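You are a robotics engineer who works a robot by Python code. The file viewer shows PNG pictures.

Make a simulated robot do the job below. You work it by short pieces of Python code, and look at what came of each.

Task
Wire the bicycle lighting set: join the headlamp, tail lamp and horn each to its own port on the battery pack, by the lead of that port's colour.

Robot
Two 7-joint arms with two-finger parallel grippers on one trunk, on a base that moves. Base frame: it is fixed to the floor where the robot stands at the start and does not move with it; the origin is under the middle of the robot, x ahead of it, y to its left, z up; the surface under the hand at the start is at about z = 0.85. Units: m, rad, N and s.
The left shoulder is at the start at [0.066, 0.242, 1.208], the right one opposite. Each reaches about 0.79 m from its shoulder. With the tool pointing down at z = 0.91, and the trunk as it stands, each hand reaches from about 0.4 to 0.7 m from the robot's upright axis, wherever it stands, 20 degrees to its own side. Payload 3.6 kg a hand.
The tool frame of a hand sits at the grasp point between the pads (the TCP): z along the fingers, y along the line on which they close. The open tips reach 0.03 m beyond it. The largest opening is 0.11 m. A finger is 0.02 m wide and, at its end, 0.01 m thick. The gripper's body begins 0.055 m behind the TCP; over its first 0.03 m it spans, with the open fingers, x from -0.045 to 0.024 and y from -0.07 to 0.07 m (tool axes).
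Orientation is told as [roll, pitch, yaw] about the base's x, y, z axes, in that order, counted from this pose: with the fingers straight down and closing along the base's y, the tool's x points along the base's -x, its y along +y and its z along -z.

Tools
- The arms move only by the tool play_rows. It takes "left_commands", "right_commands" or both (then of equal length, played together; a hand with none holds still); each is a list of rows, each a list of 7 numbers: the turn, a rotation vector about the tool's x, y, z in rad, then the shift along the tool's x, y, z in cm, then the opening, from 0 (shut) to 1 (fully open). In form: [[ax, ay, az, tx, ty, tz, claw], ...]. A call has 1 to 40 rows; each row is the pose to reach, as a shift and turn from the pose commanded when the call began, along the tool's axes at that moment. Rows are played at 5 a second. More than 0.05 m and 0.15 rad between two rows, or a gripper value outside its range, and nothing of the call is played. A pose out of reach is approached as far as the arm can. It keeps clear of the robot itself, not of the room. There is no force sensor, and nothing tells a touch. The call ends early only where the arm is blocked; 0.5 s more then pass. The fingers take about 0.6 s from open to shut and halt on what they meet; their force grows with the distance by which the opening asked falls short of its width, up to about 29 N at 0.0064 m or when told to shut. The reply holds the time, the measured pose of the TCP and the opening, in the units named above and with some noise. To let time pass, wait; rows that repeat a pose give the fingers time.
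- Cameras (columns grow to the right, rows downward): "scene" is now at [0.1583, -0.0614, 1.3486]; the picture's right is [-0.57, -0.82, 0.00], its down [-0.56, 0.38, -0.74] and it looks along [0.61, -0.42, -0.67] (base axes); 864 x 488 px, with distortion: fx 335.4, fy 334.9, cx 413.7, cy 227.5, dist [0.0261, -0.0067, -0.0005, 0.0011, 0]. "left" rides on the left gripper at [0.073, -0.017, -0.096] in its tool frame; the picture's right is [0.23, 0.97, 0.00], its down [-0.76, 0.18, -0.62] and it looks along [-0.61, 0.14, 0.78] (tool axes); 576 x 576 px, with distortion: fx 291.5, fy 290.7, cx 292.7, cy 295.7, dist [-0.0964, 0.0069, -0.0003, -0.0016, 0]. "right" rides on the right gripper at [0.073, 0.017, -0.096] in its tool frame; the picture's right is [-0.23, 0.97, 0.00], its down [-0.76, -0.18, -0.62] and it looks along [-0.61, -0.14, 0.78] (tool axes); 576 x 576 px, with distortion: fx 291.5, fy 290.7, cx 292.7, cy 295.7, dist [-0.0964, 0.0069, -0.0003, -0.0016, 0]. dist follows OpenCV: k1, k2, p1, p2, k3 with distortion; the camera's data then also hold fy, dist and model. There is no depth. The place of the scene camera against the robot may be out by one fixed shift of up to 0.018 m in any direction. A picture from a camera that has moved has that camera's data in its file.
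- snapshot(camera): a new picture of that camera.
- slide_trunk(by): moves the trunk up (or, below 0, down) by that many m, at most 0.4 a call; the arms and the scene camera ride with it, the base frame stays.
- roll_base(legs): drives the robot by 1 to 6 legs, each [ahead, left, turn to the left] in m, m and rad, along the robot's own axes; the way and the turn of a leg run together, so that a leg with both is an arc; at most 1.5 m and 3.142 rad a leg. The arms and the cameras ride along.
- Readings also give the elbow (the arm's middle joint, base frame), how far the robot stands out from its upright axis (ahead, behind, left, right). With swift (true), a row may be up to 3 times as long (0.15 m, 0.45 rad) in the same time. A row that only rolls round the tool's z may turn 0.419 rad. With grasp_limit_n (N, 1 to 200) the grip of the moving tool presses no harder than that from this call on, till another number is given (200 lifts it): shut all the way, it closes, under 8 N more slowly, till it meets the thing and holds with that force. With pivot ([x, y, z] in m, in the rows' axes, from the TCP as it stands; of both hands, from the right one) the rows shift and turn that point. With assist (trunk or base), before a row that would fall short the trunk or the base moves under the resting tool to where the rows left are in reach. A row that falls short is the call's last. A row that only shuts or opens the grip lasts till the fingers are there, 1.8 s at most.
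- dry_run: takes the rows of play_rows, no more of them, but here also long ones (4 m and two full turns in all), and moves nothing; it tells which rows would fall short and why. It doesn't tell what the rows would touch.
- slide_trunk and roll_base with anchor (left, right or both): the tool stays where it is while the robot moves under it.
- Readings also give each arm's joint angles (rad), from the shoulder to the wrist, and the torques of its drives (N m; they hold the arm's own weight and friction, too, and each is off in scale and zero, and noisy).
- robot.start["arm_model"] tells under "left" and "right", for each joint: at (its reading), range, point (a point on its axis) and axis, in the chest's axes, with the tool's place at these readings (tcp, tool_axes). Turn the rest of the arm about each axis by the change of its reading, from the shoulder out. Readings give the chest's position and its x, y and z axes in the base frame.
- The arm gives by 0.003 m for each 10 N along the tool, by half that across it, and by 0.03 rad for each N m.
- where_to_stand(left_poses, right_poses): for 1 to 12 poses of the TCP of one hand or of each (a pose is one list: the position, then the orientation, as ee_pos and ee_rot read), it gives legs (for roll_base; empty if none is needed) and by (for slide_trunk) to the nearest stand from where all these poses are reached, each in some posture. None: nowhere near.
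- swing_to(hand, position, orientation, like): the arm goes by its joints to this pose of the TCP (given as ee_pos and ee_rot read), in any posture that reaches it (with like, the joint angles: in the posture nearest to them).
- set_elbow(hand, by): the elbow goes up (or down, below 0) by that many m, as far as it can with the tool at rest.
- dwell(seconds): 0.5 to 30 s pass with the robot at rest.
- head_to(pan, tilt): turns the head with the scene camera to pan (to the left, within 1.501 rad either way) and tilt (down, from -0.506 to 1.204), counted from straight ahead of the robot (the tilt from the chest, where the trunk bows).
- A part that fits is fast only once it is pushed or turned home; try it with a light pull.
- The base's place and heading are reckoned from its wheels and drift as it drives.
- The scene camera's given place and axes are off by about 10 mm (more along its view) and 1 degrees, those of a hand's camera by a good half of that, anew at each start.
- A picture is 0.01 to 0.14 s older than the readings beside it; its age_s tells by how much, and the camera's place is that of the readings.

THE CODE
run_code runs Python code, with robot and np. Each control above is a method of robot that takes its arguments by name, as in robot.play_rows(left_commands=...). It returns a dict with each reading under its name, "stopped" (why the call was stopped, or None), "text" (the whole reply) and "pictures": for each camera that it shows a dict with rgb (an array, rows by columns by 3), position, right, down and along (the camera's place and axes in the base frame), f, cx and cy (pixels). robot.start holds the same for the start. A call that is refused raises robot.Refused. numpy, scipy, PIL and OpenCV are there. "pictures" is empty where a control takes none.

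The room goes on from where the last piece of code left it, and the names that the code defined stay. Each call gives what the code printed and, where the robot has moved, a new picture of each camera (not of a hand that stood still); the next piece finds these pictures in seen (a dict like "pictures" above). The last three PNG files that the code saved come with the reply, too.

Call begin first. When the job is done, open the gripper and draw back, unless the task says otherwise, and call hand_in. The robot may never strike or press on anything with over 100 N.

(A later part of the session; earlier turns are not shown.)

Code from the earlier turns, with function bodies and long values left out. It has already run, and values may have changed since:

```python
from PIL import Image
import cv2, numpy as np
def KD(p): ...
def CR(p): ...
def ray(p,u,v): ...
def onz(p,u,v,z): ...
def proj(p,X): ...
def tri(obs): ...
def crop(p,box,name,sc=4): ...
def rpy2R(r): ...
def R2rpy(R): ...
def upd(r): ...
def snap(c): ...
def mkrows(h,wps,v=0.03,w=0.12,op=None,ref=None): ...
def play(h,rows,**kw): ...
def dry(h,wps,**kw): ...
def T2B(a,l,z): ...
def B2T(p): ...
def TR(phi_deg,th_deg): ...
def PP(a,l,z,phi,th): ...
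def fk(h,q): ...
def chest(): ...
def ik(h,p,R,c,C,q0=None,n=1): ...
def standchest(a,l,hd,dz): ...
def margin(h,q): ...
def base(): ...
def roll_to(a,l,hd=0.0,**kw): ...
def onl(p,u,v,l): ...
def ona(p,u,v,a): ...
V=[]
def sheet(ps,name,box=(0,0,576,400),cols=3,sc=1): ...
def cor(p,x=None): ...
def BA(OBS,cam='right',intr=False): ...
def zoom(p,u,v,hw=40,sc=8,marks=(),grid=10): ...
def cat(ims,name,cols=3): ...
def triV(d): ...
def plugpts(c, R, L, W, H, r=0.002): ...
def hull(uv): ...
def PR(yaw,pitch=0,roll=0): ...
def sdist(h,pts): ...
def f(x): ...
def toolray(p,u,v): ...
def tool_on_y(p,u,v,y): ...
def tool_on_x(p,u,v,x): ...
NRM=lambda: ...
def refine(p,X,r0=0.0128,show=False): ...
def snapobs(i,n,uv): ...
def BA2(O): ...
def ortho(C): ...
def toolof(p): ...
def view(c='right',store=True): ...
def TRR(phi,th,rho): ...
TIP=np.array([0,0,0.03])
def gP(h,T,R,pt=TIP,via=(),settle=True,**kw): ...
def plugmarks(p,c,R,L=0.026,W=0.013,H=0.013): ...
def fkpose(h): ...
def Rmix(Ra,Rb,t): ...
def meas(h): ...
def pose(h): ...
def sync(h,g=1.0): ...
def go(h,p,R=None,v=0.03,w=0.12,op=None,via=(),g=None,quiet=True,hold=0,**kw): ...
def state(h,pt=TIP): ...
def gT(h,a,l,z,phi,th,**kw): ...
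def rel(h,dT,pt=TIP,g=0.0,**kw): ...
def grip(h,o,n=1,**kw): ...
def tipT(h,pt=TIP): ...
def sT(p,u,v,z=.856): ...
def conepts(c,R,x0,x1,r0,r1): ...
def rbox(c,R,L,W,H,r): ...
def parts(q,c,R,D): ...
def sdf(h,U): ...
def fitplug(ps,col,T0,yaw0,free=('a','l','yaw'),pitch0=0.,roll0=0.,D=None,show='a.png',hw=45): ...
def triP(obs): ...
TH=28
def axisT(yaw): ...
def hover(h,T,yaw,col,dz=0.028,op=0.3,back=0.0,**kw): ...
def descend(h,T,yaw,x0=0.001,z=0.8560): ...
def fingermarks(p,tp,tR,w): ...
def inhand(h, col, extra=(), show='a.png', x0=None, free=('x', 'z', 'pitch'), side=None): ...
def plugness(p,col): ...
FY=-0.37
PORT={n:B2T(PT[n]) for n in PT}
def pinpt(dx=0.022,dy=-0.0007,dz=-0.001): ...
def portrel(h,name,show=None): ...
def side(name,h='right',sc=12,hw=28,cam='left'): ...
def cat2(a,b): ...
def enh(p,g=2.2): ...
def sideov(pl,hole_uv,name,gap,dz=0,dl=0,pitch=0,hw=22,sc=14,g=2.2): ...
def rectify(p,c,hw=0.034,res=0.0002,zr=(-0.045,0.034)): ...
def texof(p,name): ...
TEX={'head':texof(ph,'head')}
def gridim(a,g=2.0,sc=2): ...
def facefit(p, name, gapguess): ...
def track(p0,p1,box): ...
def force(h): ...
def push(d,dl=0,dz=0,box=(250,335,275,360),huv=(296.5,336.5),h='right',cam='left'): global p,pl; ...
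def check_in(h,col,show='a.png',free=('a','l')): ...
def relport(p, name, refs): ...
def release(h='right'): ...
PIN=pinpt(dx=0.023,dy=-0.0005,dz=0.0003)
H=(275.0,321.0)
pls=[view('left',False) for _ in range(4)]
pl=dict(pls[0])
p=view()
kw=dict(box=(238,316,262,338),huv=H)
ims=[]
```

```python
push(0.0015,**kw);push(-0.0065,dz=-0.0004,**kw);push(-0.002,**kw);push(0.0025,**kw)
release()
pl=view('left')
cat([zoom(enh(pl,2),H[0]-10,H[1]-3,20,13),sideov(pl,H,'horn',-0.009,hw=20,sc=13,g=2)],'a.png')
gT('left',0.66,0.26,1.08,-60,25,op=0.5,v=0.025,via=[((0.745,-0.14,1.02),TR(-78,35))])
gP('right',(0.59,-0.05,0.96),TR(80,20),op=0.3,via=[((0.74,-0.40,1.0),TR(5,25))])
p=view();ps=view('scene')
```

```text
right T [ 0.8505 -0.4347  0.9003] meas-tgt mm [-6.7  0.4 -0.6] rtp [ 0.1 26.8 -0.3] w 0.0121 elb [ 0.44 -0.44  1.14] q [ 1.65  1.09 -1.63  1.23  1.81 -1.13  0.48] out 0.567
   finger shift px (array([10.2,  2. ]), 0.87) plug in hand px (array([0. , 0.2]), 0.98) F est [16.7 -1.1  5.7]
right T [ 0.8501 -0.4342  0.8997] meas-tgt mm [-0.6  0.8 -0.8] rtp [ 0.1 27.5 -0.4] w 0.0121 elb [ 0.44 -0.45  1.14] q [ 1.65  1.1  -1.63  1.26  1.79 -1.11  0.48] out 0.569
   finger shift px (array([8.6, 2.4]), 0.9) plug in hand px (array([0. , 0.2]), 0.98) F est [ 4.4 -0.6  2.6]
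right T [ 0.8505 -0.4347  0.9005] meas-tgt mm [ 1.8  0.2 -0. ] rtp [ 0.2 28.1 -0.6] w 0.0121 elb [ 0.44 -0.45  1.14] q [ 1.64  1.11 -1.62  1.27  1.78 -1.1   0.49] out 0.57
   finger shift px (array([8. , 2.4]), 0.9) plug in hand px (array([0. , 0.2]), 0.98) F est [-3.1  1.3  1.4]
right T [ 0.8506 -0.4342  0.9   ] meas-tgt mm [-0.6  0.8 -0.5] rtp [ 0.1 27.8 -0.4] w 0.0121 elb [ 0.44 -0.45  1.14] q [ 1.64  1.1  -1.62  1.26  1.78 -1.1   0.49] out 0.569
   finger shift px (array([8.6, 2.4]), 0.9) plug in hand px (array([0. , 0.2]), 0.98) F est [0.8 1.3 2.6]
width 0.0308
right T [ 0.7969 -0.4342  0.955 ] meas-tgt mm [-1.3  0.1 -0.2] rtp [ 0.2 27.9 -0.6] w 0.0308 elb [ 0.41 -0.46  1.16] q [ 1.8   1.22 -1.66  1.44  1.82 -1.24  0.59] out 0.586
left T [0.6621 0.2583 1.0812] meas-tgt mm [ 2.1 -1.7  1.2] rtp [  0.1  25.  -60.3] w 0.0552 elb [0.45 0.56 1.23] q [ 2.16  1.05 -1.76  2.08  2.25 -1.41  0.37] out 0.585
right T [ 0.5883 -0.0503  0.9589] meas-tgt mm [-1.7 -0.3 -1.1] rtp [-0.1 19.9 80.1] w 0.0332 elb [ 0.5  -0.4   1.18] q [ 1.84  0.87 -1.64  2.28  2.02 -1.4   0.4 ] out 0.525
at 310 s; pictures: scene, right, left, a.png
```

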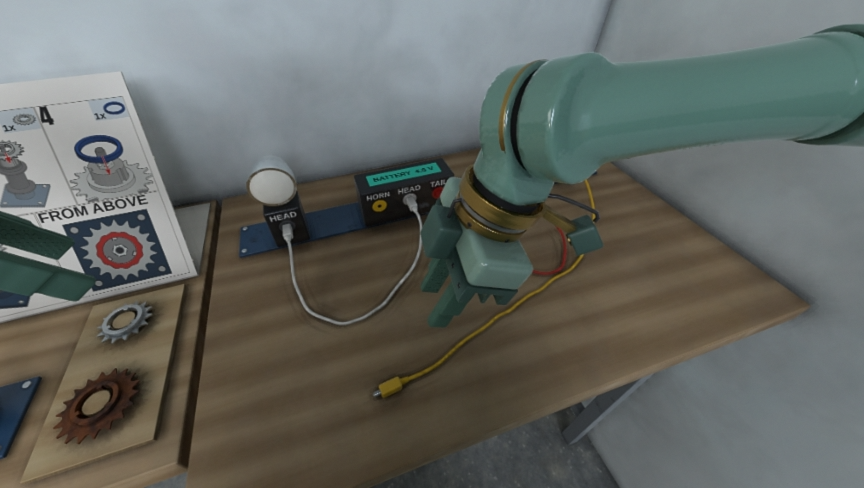

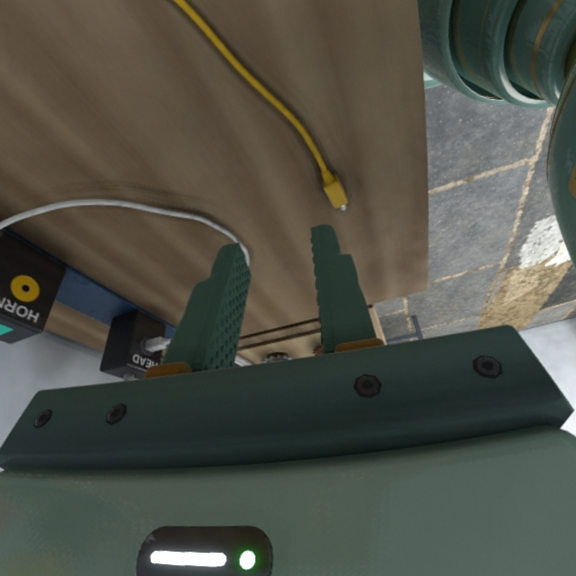

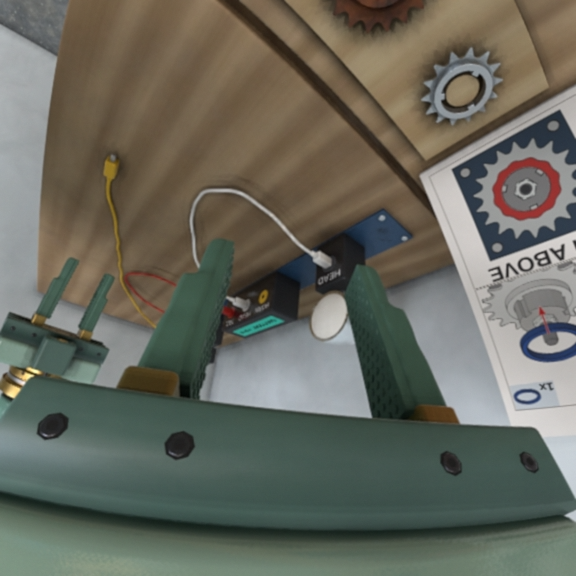

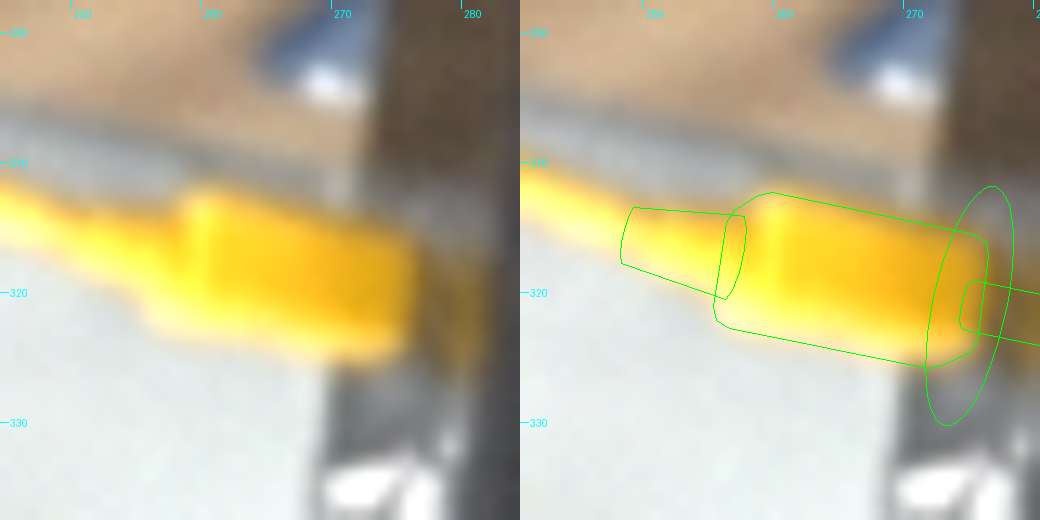

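```python
o=fitplug([p],'yellow',B2T(onz(cor(p),335,193,.8565)),92,show='c.png')
Rg=TR(o[1],TH)
r=dry('right',[(T2B(*o[0])+[0,0,.03]-Rg@TIP,Rg),(T2B(*o[0])-Rg@TIP,Rg)])
if 'every row' in r['text']:
    Tp,yp,Tc=hover('right',o[0],o[1],'yellow',v=0.02,w=0.09)
    Image.open('a.png').save('b.png')
    T=(np.array(Tp)+Tc+o[0])/3
    descend('right',(T[0],T[1],.8565),(yp+o[1])/2,x0=0.0005,z=0.8558)
    p,o2=check_in('right','yellow',free=('a','l','yaw'))
```

```text
yellow T [0.5596 0.0094 0.8565] yaw,pitch,roll [93.4  0.   0. ] {} rms 0.286
every row is in reach
right T [0.5605 0.0094 0.8833] meas-tgt mm [ 0.8  0.  -1.2] rtp [ 0.  27.9 93.2] w 0.0332 elb [ 0.51 -0.37  1.1 ] q [ 1.55  0.76 -1.64  2.25  1.74 -1.19  0.17] out 0.499
yellow T [0.5604 0.0087 0.8565] yaw,pitch,roll [91.4  0.   0. ] {} rms 0.365
  in cmd frame [0.5608 0.0084 0.8572] dz of picture pose vs cmd -0.0007
right T [0.5603 0.0105 0.856 ] meas-tgt mm [0.  1.1 0.2] rtp [ 0.2 28.  92.6] w 0.0332 elb [ 0.51 -0.37  1.09] q [ 1.48  0.76 -1.67  2.22  1.65 -1.16  0.15] out 0.499
yellow T [ 0.6991 -0.001   0.9   ] yaw,pitch,roll [-1.9  0.   0. ] {} rms 0.383
at 313 s; pictures: scene, right, c.png, b.png, a.png
```

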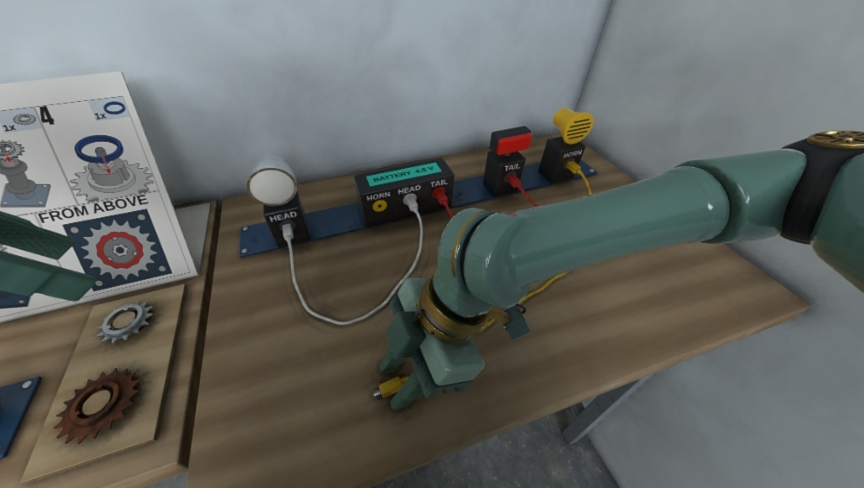

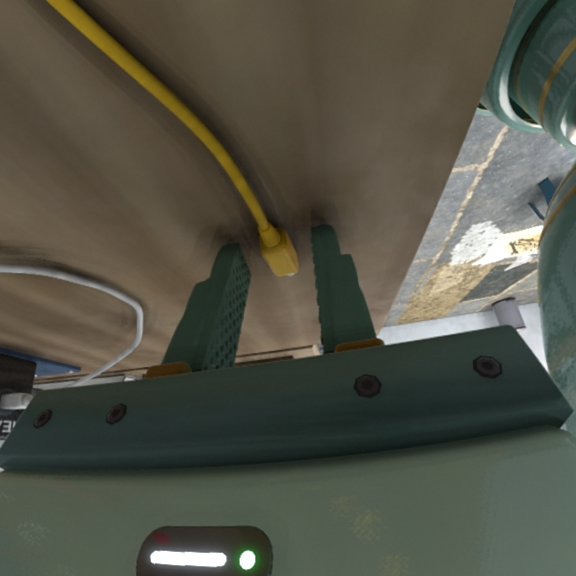

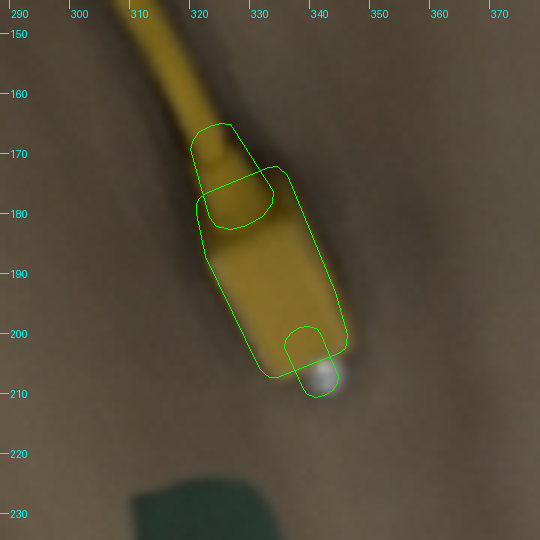

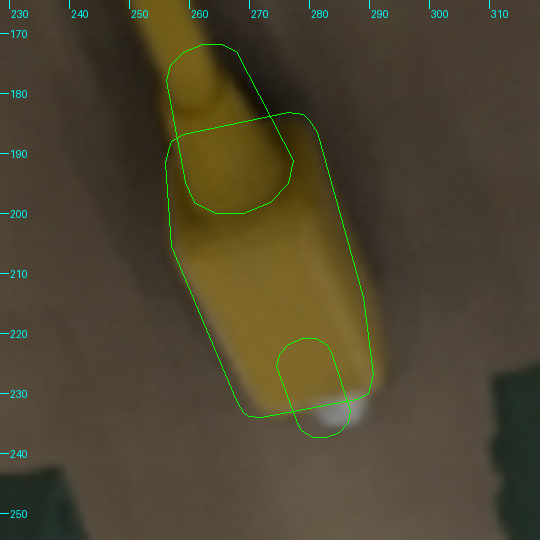

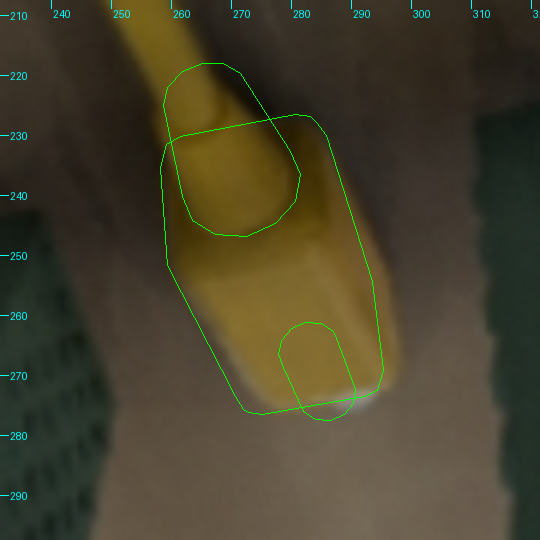

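```python
grip('right',0.0,grasp_limit_n=12); grip('right',0.0,grasp_limit_n=200)
pg0,o=check_in('right','yellow',free=('l','z'))
ps0=view('scene')
gP('right',(0.61,-0.02,0.99),TR(65,TH),via=[((0.565,0.005,0.89),TR(90,TH))],v=0.015,w=0.08)
pl=view('left');p=view()
cat([zoom(pl,150,290,70,5),zoom(p,275,250,35,10)],'b.png')
```

```text
width 0.0124
width 0.0118
yellow T [0.699  0.0001 0.8989] yaw,pitch,roll [0. 0. 0.] {} rms 0.304
right T [ 0.6113 -0.0197  0.9904] meas-tgt mm [1.3 0.3 0.4] rtp [ 0.1 28.  65.2] w 0.0118 elb [ 0.5  -0.4   1.18] q [ 1.84  0.84 -1.57  2.29  1.89 -1.32  0.7 ] out 0.517
at 318 s; pictures: scene, right, a.png, b.png
```

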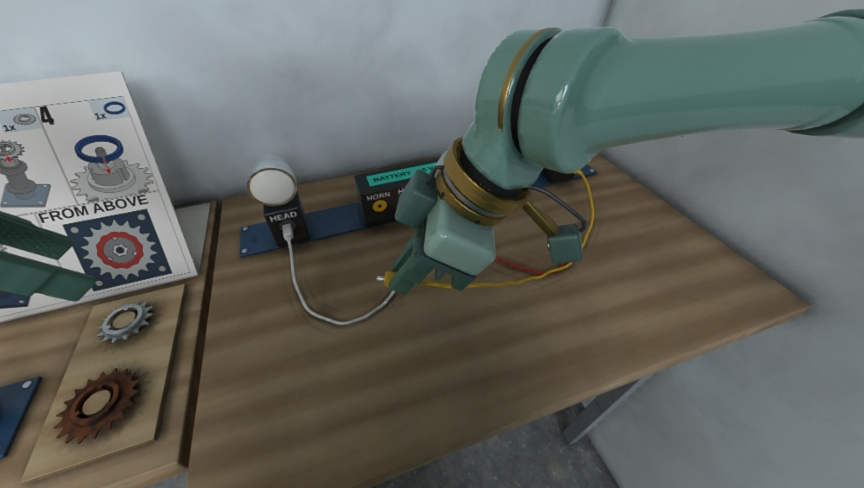

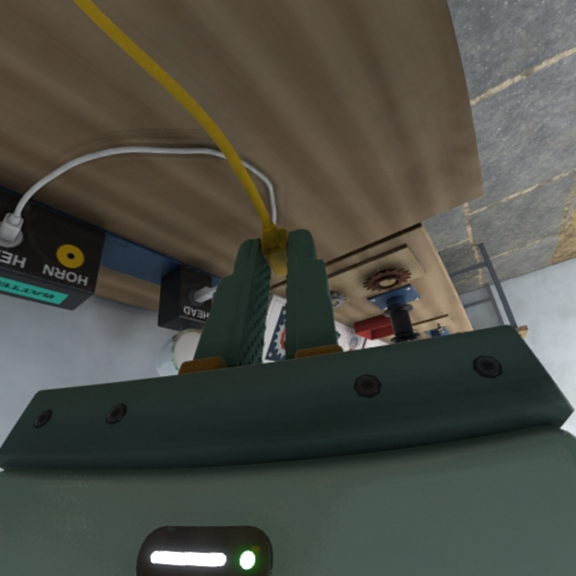

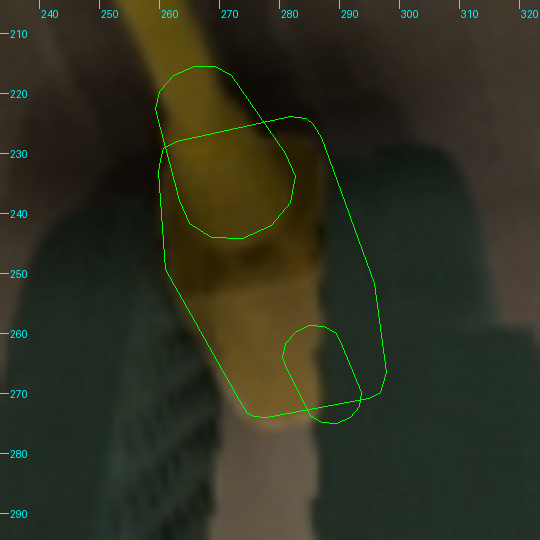

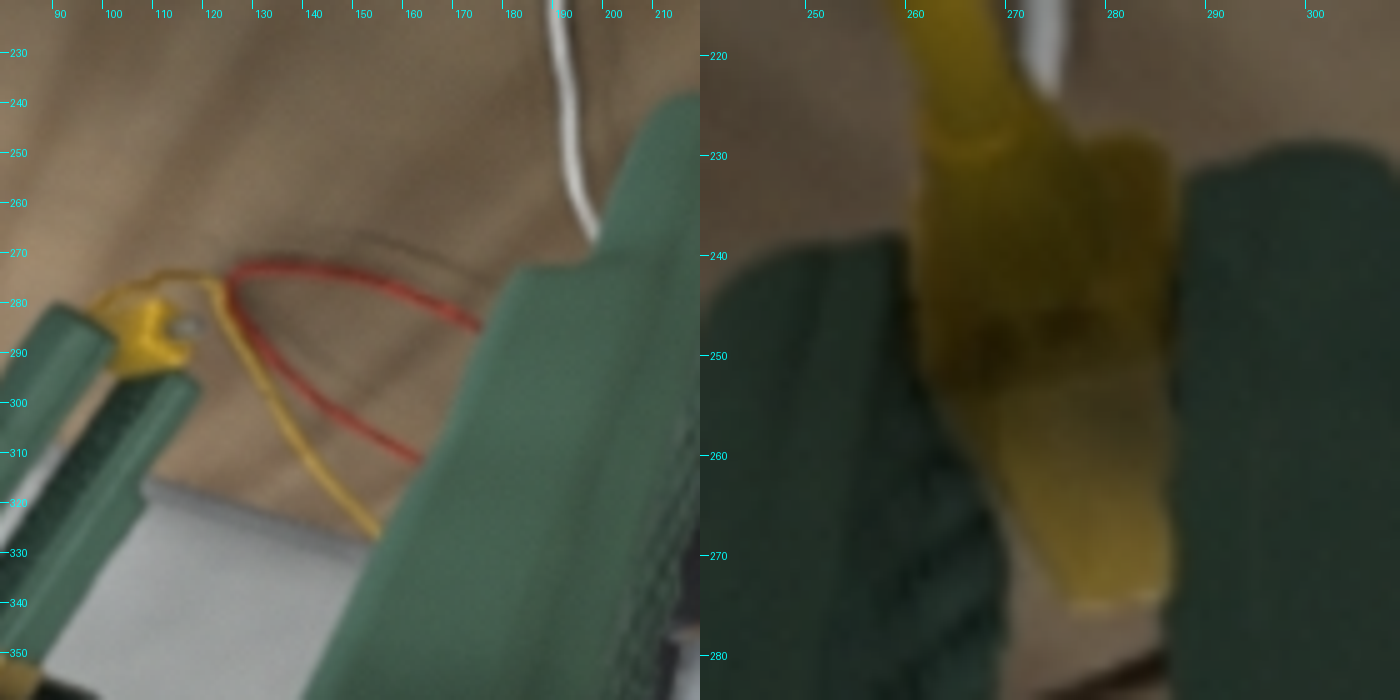

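```python
PIN=pinpt(dx=0.0228,dy=-0.0005,dz=0.0)
gT('left',0.64,0.34,1.10,-60,25,op=0.5,v=0.025)
gP('right',(0.66,0.01,1.07),TR(58,TH),v=0.015,w=0.08)
pl1=view('left')
gP('right',(0.755,0.0,1.05),TR(35,TH),v=0.012,w=0.08)
pl2=view('left')
gP('right',PORT['yellow']+[-0.022,0,0.056],TR(FY,TH),pt=PIN,v=0.012,w=0.07,hold=2)
c1,z1=portrel('right','yellow');z1.save('b.png')
sheet([pl1,pl2],'c.png',cols=2)
```

```text
left T [0.6406 0.34   1.1013] meas-tgt mm [ 0.6 -0.   1.3] rtp [  0.   25.1 -60.3] w 0.0552 elb [0.39 0.6  1.21] q [ 2.23  1.29 -1.72  2.07  2.43 -1.62  0.24] out 0.517
right T [0.6591 0.0085 1.0697] meas-tgt mm [-0.9 -1.5 -0.3] rtp [ 0.2 28.2 58. ] w 0.0118 elb [ 0.52 -0.36  1.23] q [ 2.02  0.68 -1.52  2.06  2.09 -1.43  0.8 ] out 0.476
right T [ 0.7546 -0.0002  1.0517] meas-tgt mm [-0.4 -0.2  1.7] rtp [-0.4 28.1 35.1] w 0.0118 elb [ 0.55 -0.32  1.23] q [ 2.02  0.55 -1.63  1.79  1.93 -1.43  1.08] out 0.44
right T [ 0.8211 -0.0493  0.9555] meas-tgt mm [0.6 0.8 0.1] rtp [-0.1 27.9 -0.3] w 0.0118 elb [ 0.56 -0.3   1.21] q [ 1.95  0.46 -1.87  1.7   1.65 -1.41  1.74] out 0.425
port seen [ 0.8425 -0.0507  0.8989] rad 0.0125 inl 0.67 in cmd frame [ 0.8423 -0.0503  0.8993] uv [286.3 217.9]
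at 325 s; pictures: scene, right, left, b.png, c.png
```

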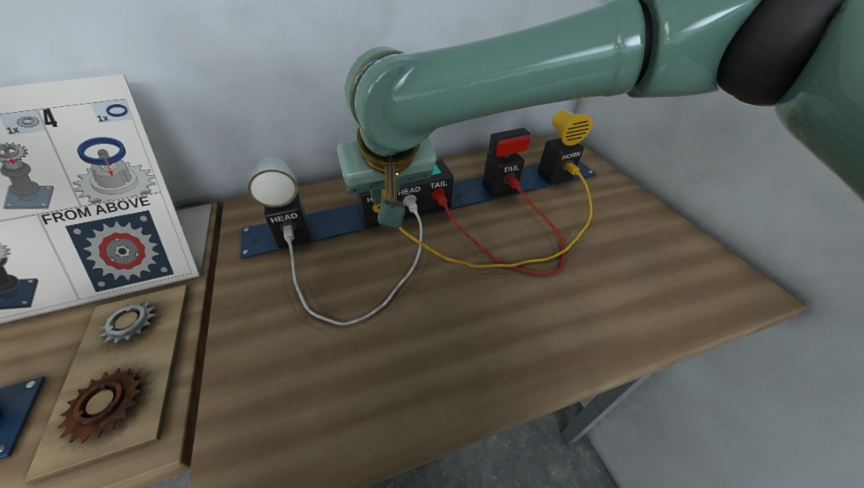

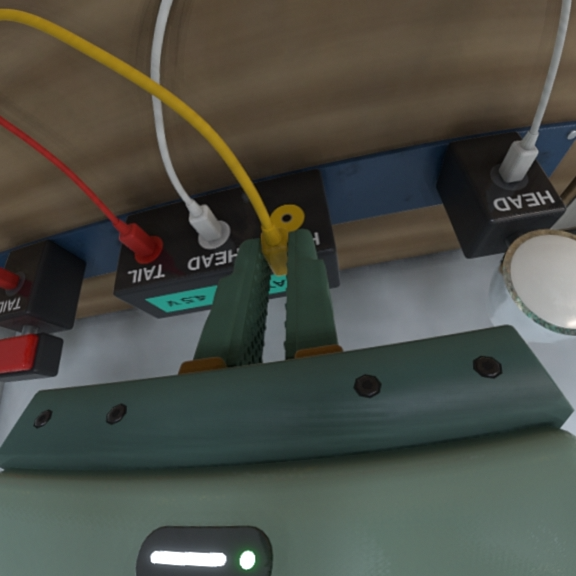

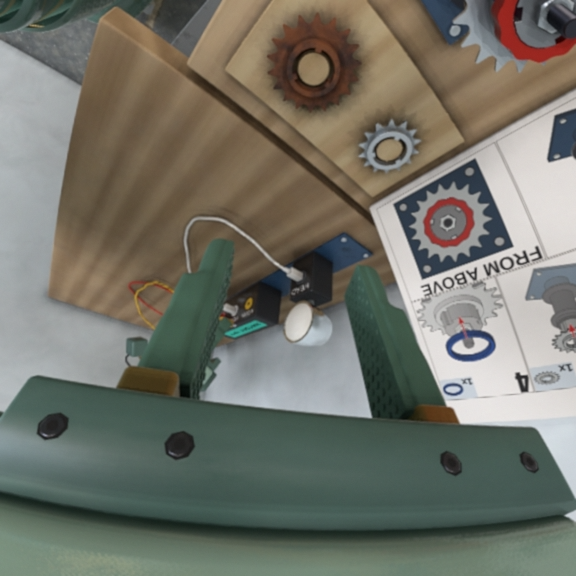

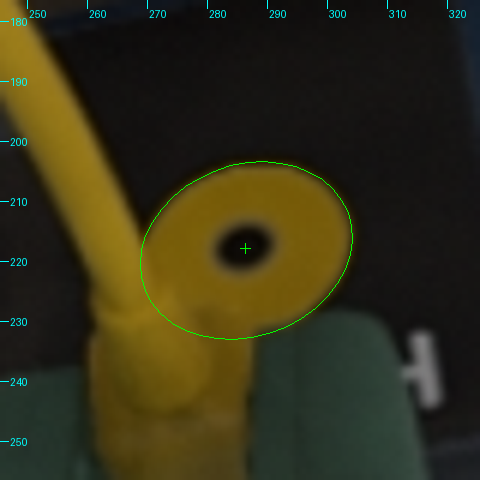

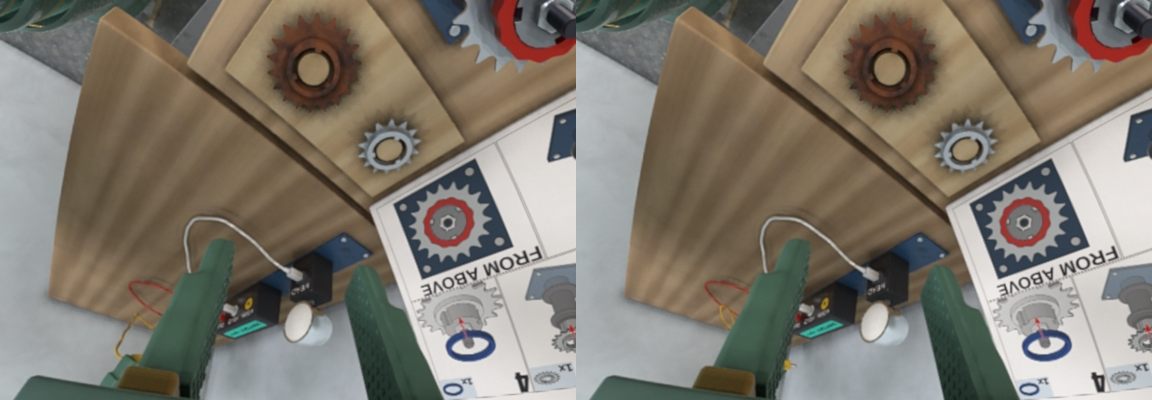

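```python
TEX['yellow']=texof(V[2],'yellow')
tg=np.array([0.8424,-0.0502,0.8994])
gP('right',tg+[-0.005,0,0],TR(FY,TH),pt=PIN,via=[(tg+[-0.018,0,0],TR(FY,TH))],v=0.008,g=0.0,hold=2)
gT('left',0.762,0.09,0.955,-74,33,op=0.5,v=0.02,via=[((0.74,0.12,1.02),TR(-74,33))])
pl,c,im=side('yellow');im.save('a.png')
p=view();relport(p,'yellow',('head','white','red'))
cat([gridim(TEX['yellow']),gridim(facefit(p,'yellow',0.005))],'b.png')
```

```text
tex yellow [ 0.8425 -0.0498  0.8998] 0.012784073798100782 0.9791666666666666
right T [ 0.8376 -0.0496  0.8983] meas-tgt mm [ 0.2  0.6 -1.1] rtp [ 0.3 28.1 -0.4] w 0.0118 elb [ 0.57 -0.29  1.17] q [ 1.82  0.43 -1.89  1.6   1.51 -1.31  1.69] out 0.419
left T [0.7601 0.0903 0.9541] meas-tgt mm [-1.9  0.3 -0.9] rtp [  0.1  32.5 -73.8] w 0.0552 elb [0.57 0.42 1.15] q [ 1.72  0.5  -1.68  1.55  1.98 -1.04 -0.  ] out 0.418
side: ring [ 0.8425 -0.0522  0.8992] inl 0.65 hole uv [308.  308.4] map uv [309.  308.2] px/mm 0.96
  head shift mm [-0.   -0.3  -0.24] rad 12.49 inl 0.56 hole-pin mm [4.61 0.07 0.17]
  white shift mm [-0.01 -1.28 -0.13] rad 12.58 inl 0.54 hole-pin mm [ 4.6  -0.91  0.29]
  red shift mm [-0.01 -1.15 -0.22] rad 12.59 inl 0.81 hole-pin mm [ 4.6  -0.78  0.19]
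at 332 s; pictures: scene, right, left, a.png, b.png
```

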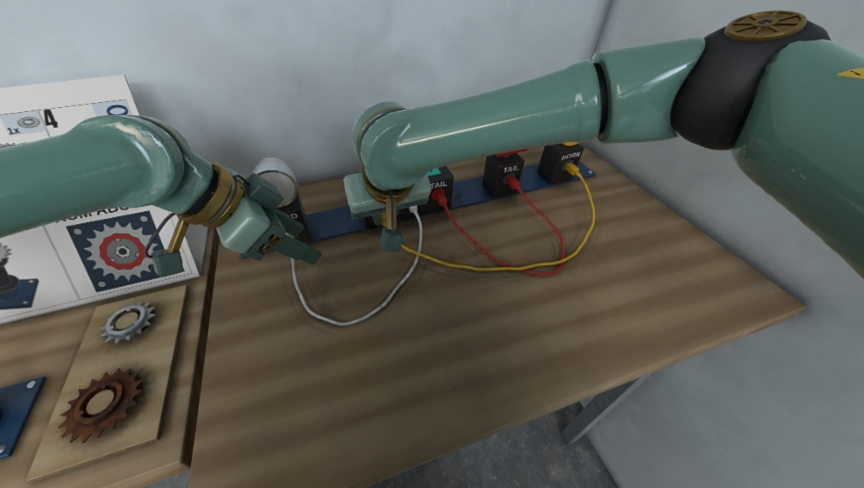

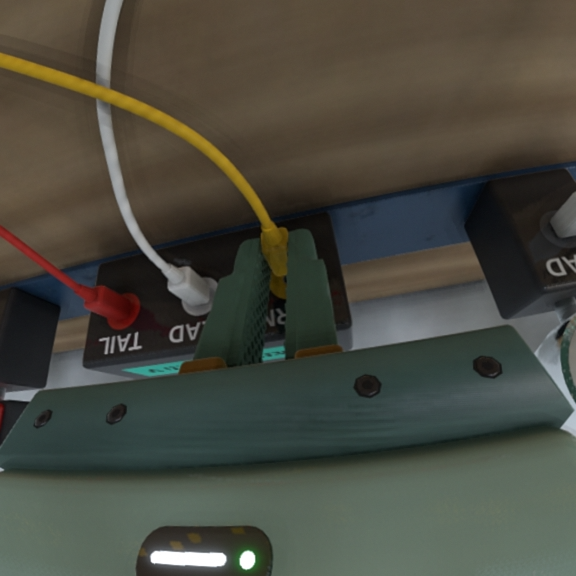

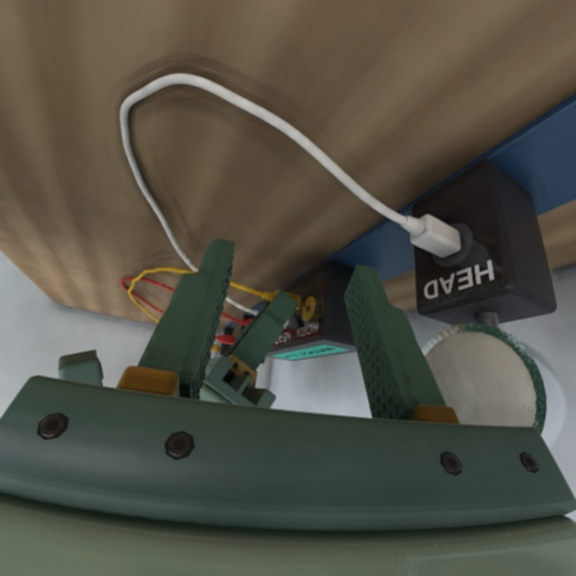

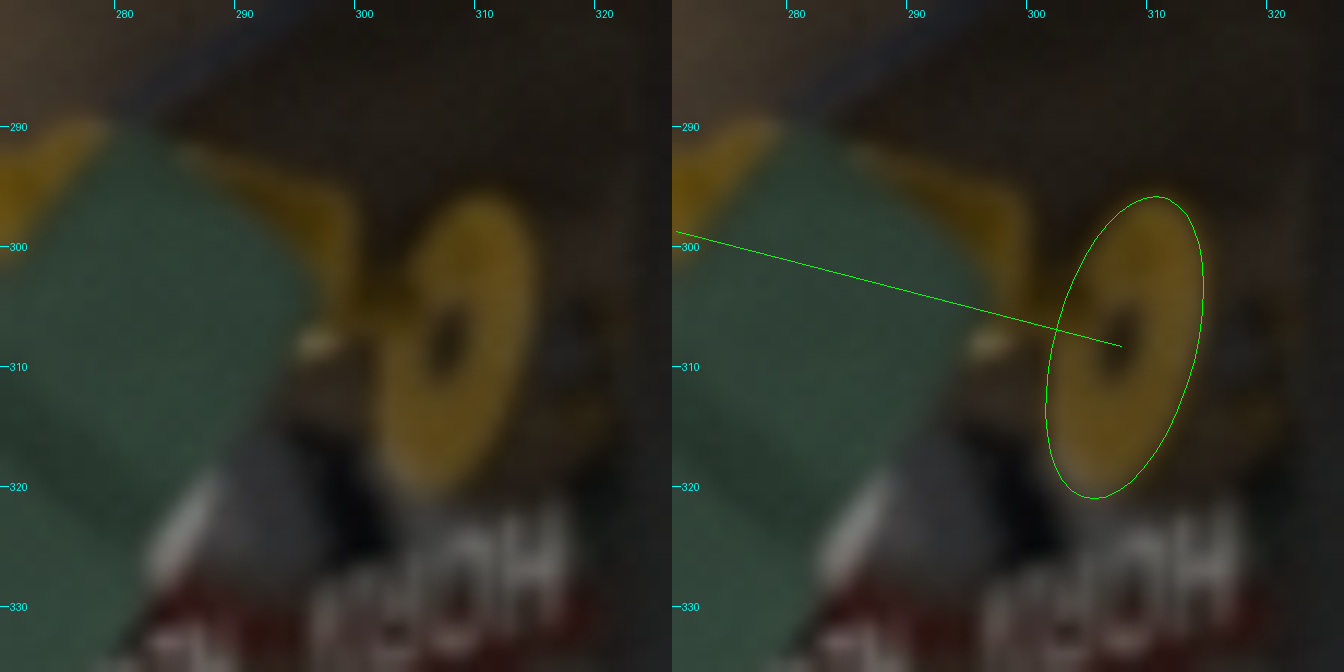

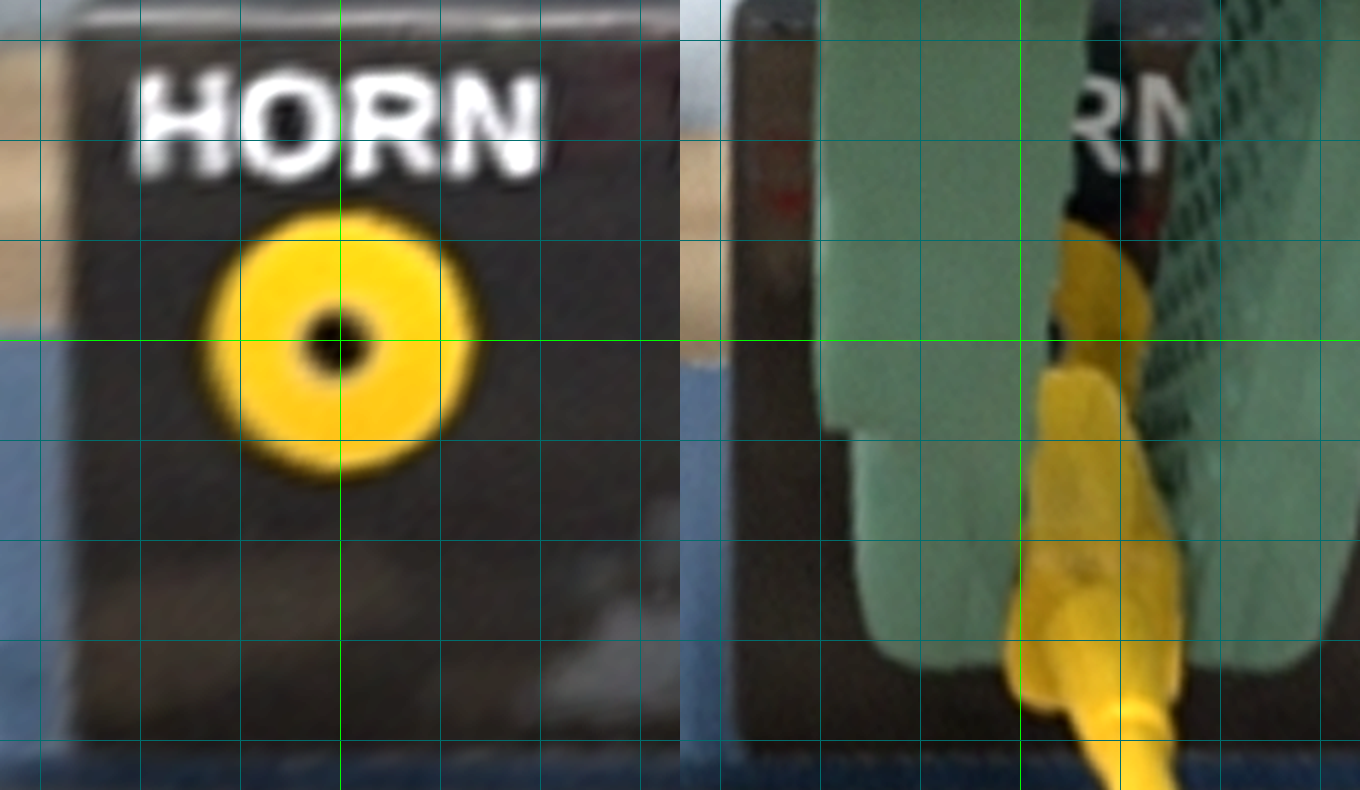

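```python
H=(308.0,308.2)
a0=sideov(pl,H,'yellow',0.003,g=3)
rel('right',(0.0005,-0.0003,0.0013),pt=PIN,v=0.002,hold=2)
pl=view('left');p=view()
cat([a0,zoom(enh(pl,3),H[0]-14,H[1]-3,22,14),sideov(pl,H,'yellow',0.003,g=3)],'a.png')
cat([gridim(TEX['yellow']),gridim(facefit(p,'yellow',0.003))],'b.png')
```

```text
right T [ 0.8386 -0.0503  0.9002] meas-tgt mm [ 0.7  0.2 -0.5] rtp [ 0.3 28.1 -0.4] w 0.0118 elb [ 0.57 -0.28  1.17] q [ 1.82  0.43 -1.89  1.59  1.51 -1.31  1.69] out 0.418
at 333 s; pictures: scene, a.png, b.png
```

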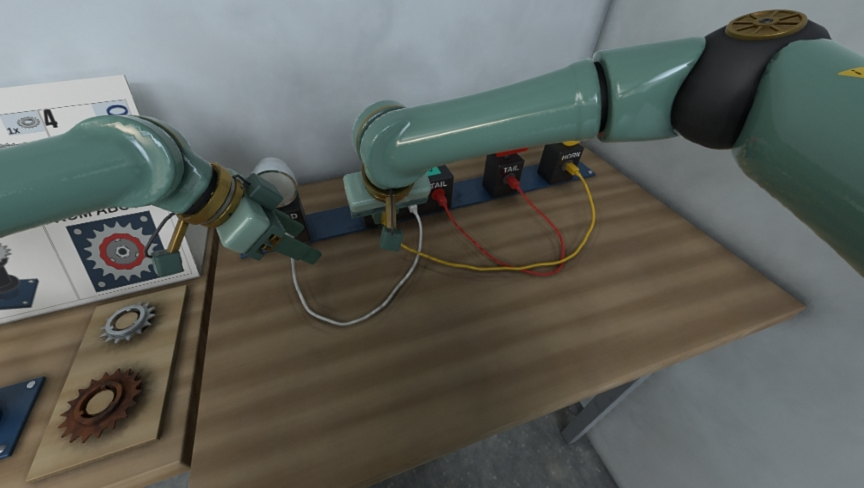

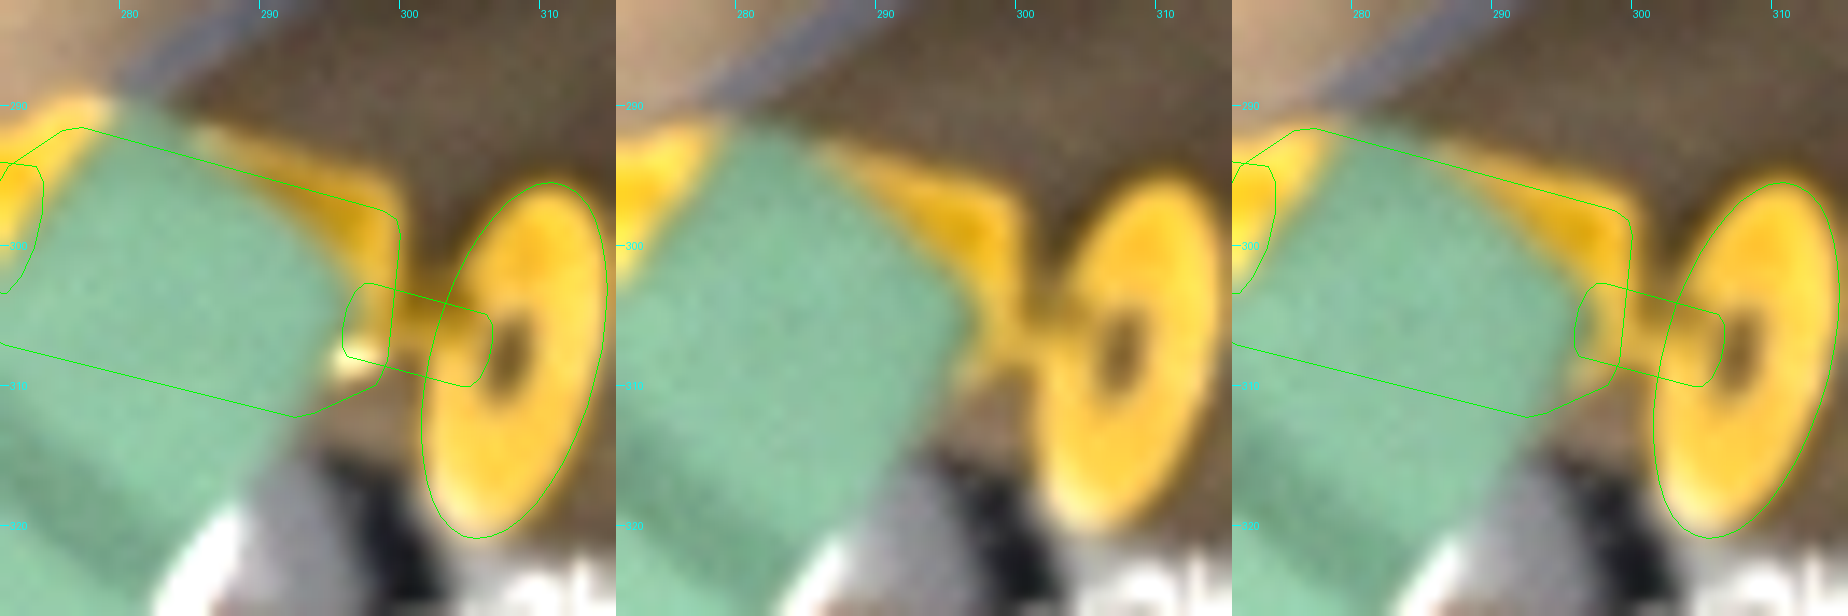

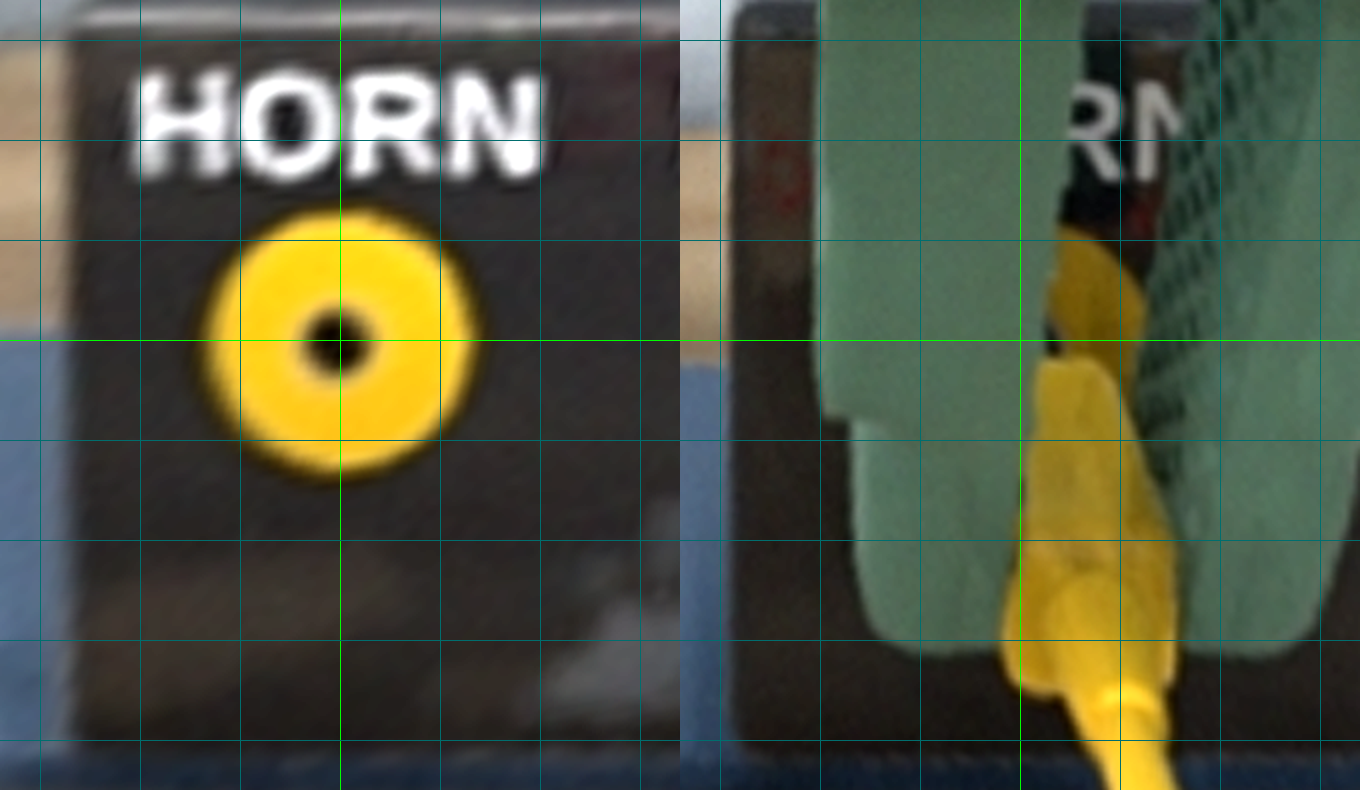

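```python
pl0=pl;pr0=p;J,t0_=force('right');ims=[]
kw=dict(box=(262,304,286,326),huv=H)
push(0.0035,dz=0.0005,dl=-0.0002,**kw);push(0.003,**kw);push(0.003,**kw)
cat(ims,'a.png')
```

```text
right T [ 0.8413 -0.0509  0.9011] meas-tgt mm [-0.1 -0.2 -0.1] rtp [ 0.2 27.9 -0.6] w 0.0118 elb [ 0.57 -0.29  1.17] q [ 1.82  0.42 -1.88  1.58  1.52 -1.31  1.68] out 0.417
   finger shift px (array([3. , 1.2]), 0.88) plug in hand px (array([0., 0.]), 1.0) F est [-0.1  2.   1.2]
right T [ 0.8436 -0.0509  0.9003] meas-tgt mm [-0.8 -0.1 -0.9] rtp [ 0.1 27.7 -0.4] w 0.0118 elb [ 0.57 -0.28  1.17] q [ 1.81  0.42 -1.88  1.56  1.53 -1.31  1.66] out 0.416
   finger shift px (array([6. , 1.6]), 0.77) plug in hand px (array([0., 0.]), 1.0) F est [3.5 1.5 0.9]
right T [ 0.8445 -0.0508  0.9006] meas-tgt mm [-2.9 -0.  -0.6] rtp [ 0.2 27.6 -0.4] w 0.0118 elb [ 0.57 -0.28  1.17] q [ 1.81  0.42 -1.88  1.55  1.53 -1.31  1.65] out 0.415
   finger shift px (array([7., 2.]), 0.82) plug in hand px (array([0., 0.]), 1.0) F est [6.7 1.9 0.6]
at 336 s; pictures: scene, right, a.png
```

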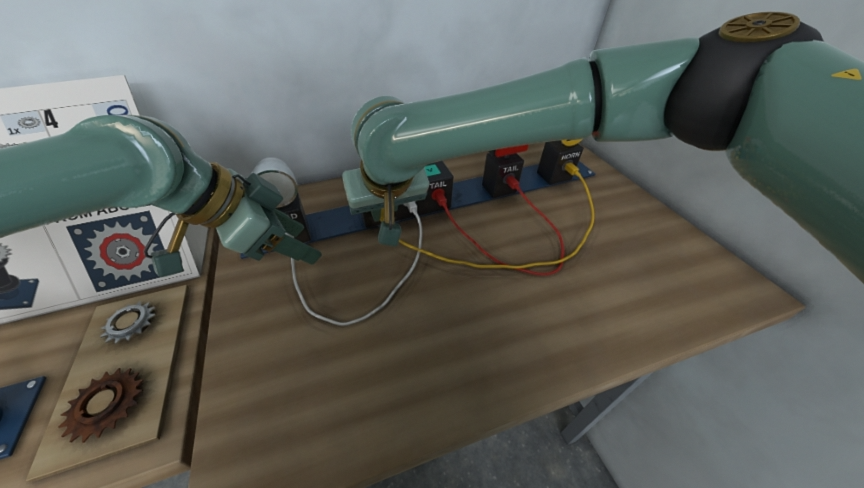

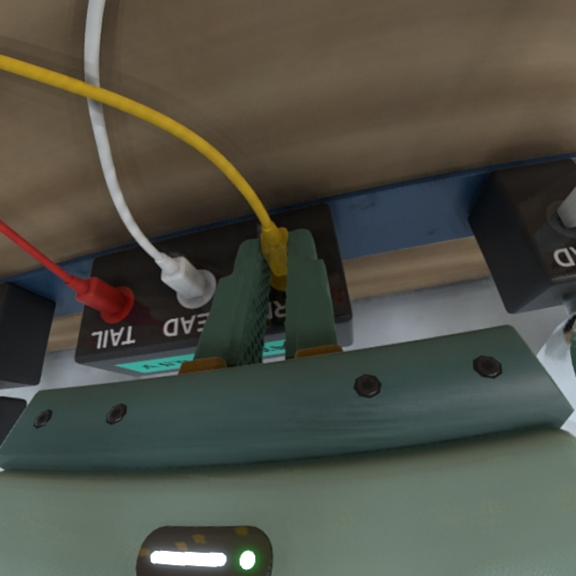

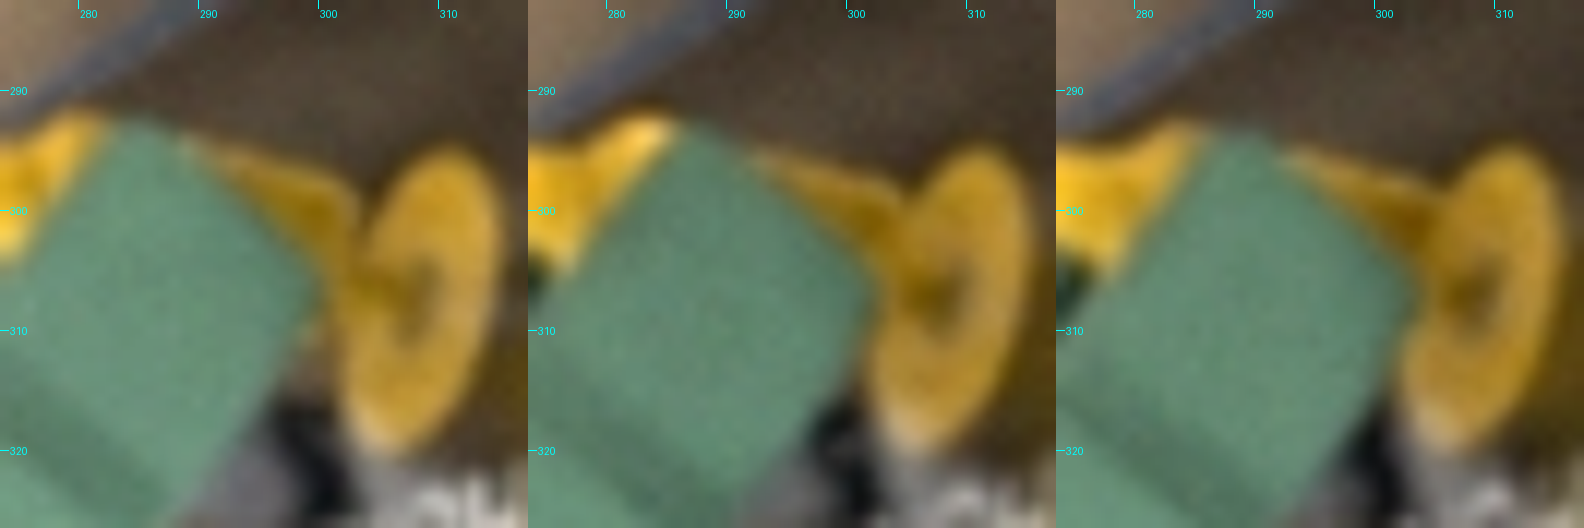

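```python
ims=[]
push(0.003,**kw);push(0.0025,**kw);push(0.002,**kw);push(0.002,**kw)
cat(ims,'c.png',2)
```

```text
right T [ 0.8458 -0.0501  0.8999] meas-tgt mm [-4.6  0.7 -1.3] rtp [ 0.2 27.2 -0.4] w 0.0118 elb [ 0.57 -0.28  1.18] q [ 1.81  0.41 -1.88  1.54  1.54 -1.31  1.64] out 0.414
   finger shift px (array([9.2, 2.4]), 0.78) plug in hand px (array([0., 0.]), 1.0) F est [11.   1.   0.7]
right T [ 0.8499 -0.0505  0.9002] meas-tgt mm [-3.   0.3 -1. ] rtp [ 0.1 27.4 -0.4] w 0.0118 elb [ 0.57 -0.28  1.17] q [ 1.8   0.41 -1.87  1.52  1.54 -1.31  1.63] out 0.413
   finger shift px (array([13.2,  3.6]), 0.82) plug in hand px (array([0., 0.]), 0.99) F est [11.1  2.9 -0.3]
right T [ 0.8503 -0.0496  0.9005] meas-tgt mm [-4.6  1.3 -0.7] rtp [ 0.3 27.5 -0.3] w 0.0118 elb [ 0.57 -0.28  1.17] q [ 1.8   0.41 -1.87  1.52  1.54 -1.3   1.62] out 0.413
   finger shift px (array([13.4,  3.6]), 0.84) plug in hand px (array([0., 0.]), 0.99) F est [12.2  1.3 -0.9]
right T [ 0.8496 -0.0504  0.9003] meas-tgt mm [-7.3  0.5 -0.9] rtp [ 0.3 27.1 -0.4] w 0.0118 elb [ 0.57 -0.28  1.17] q [ 1.8   0.4  -1.87  1.51  1.55 -1.31  1.62] out 0.412
   finger shift px (array([14.2,  3.4]), 0.81) plug in hand px (array([0., 0.]), 0.99) F est [16.6  2.4  1.8]
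at 341 s; pictures: scene, right, c.png
```

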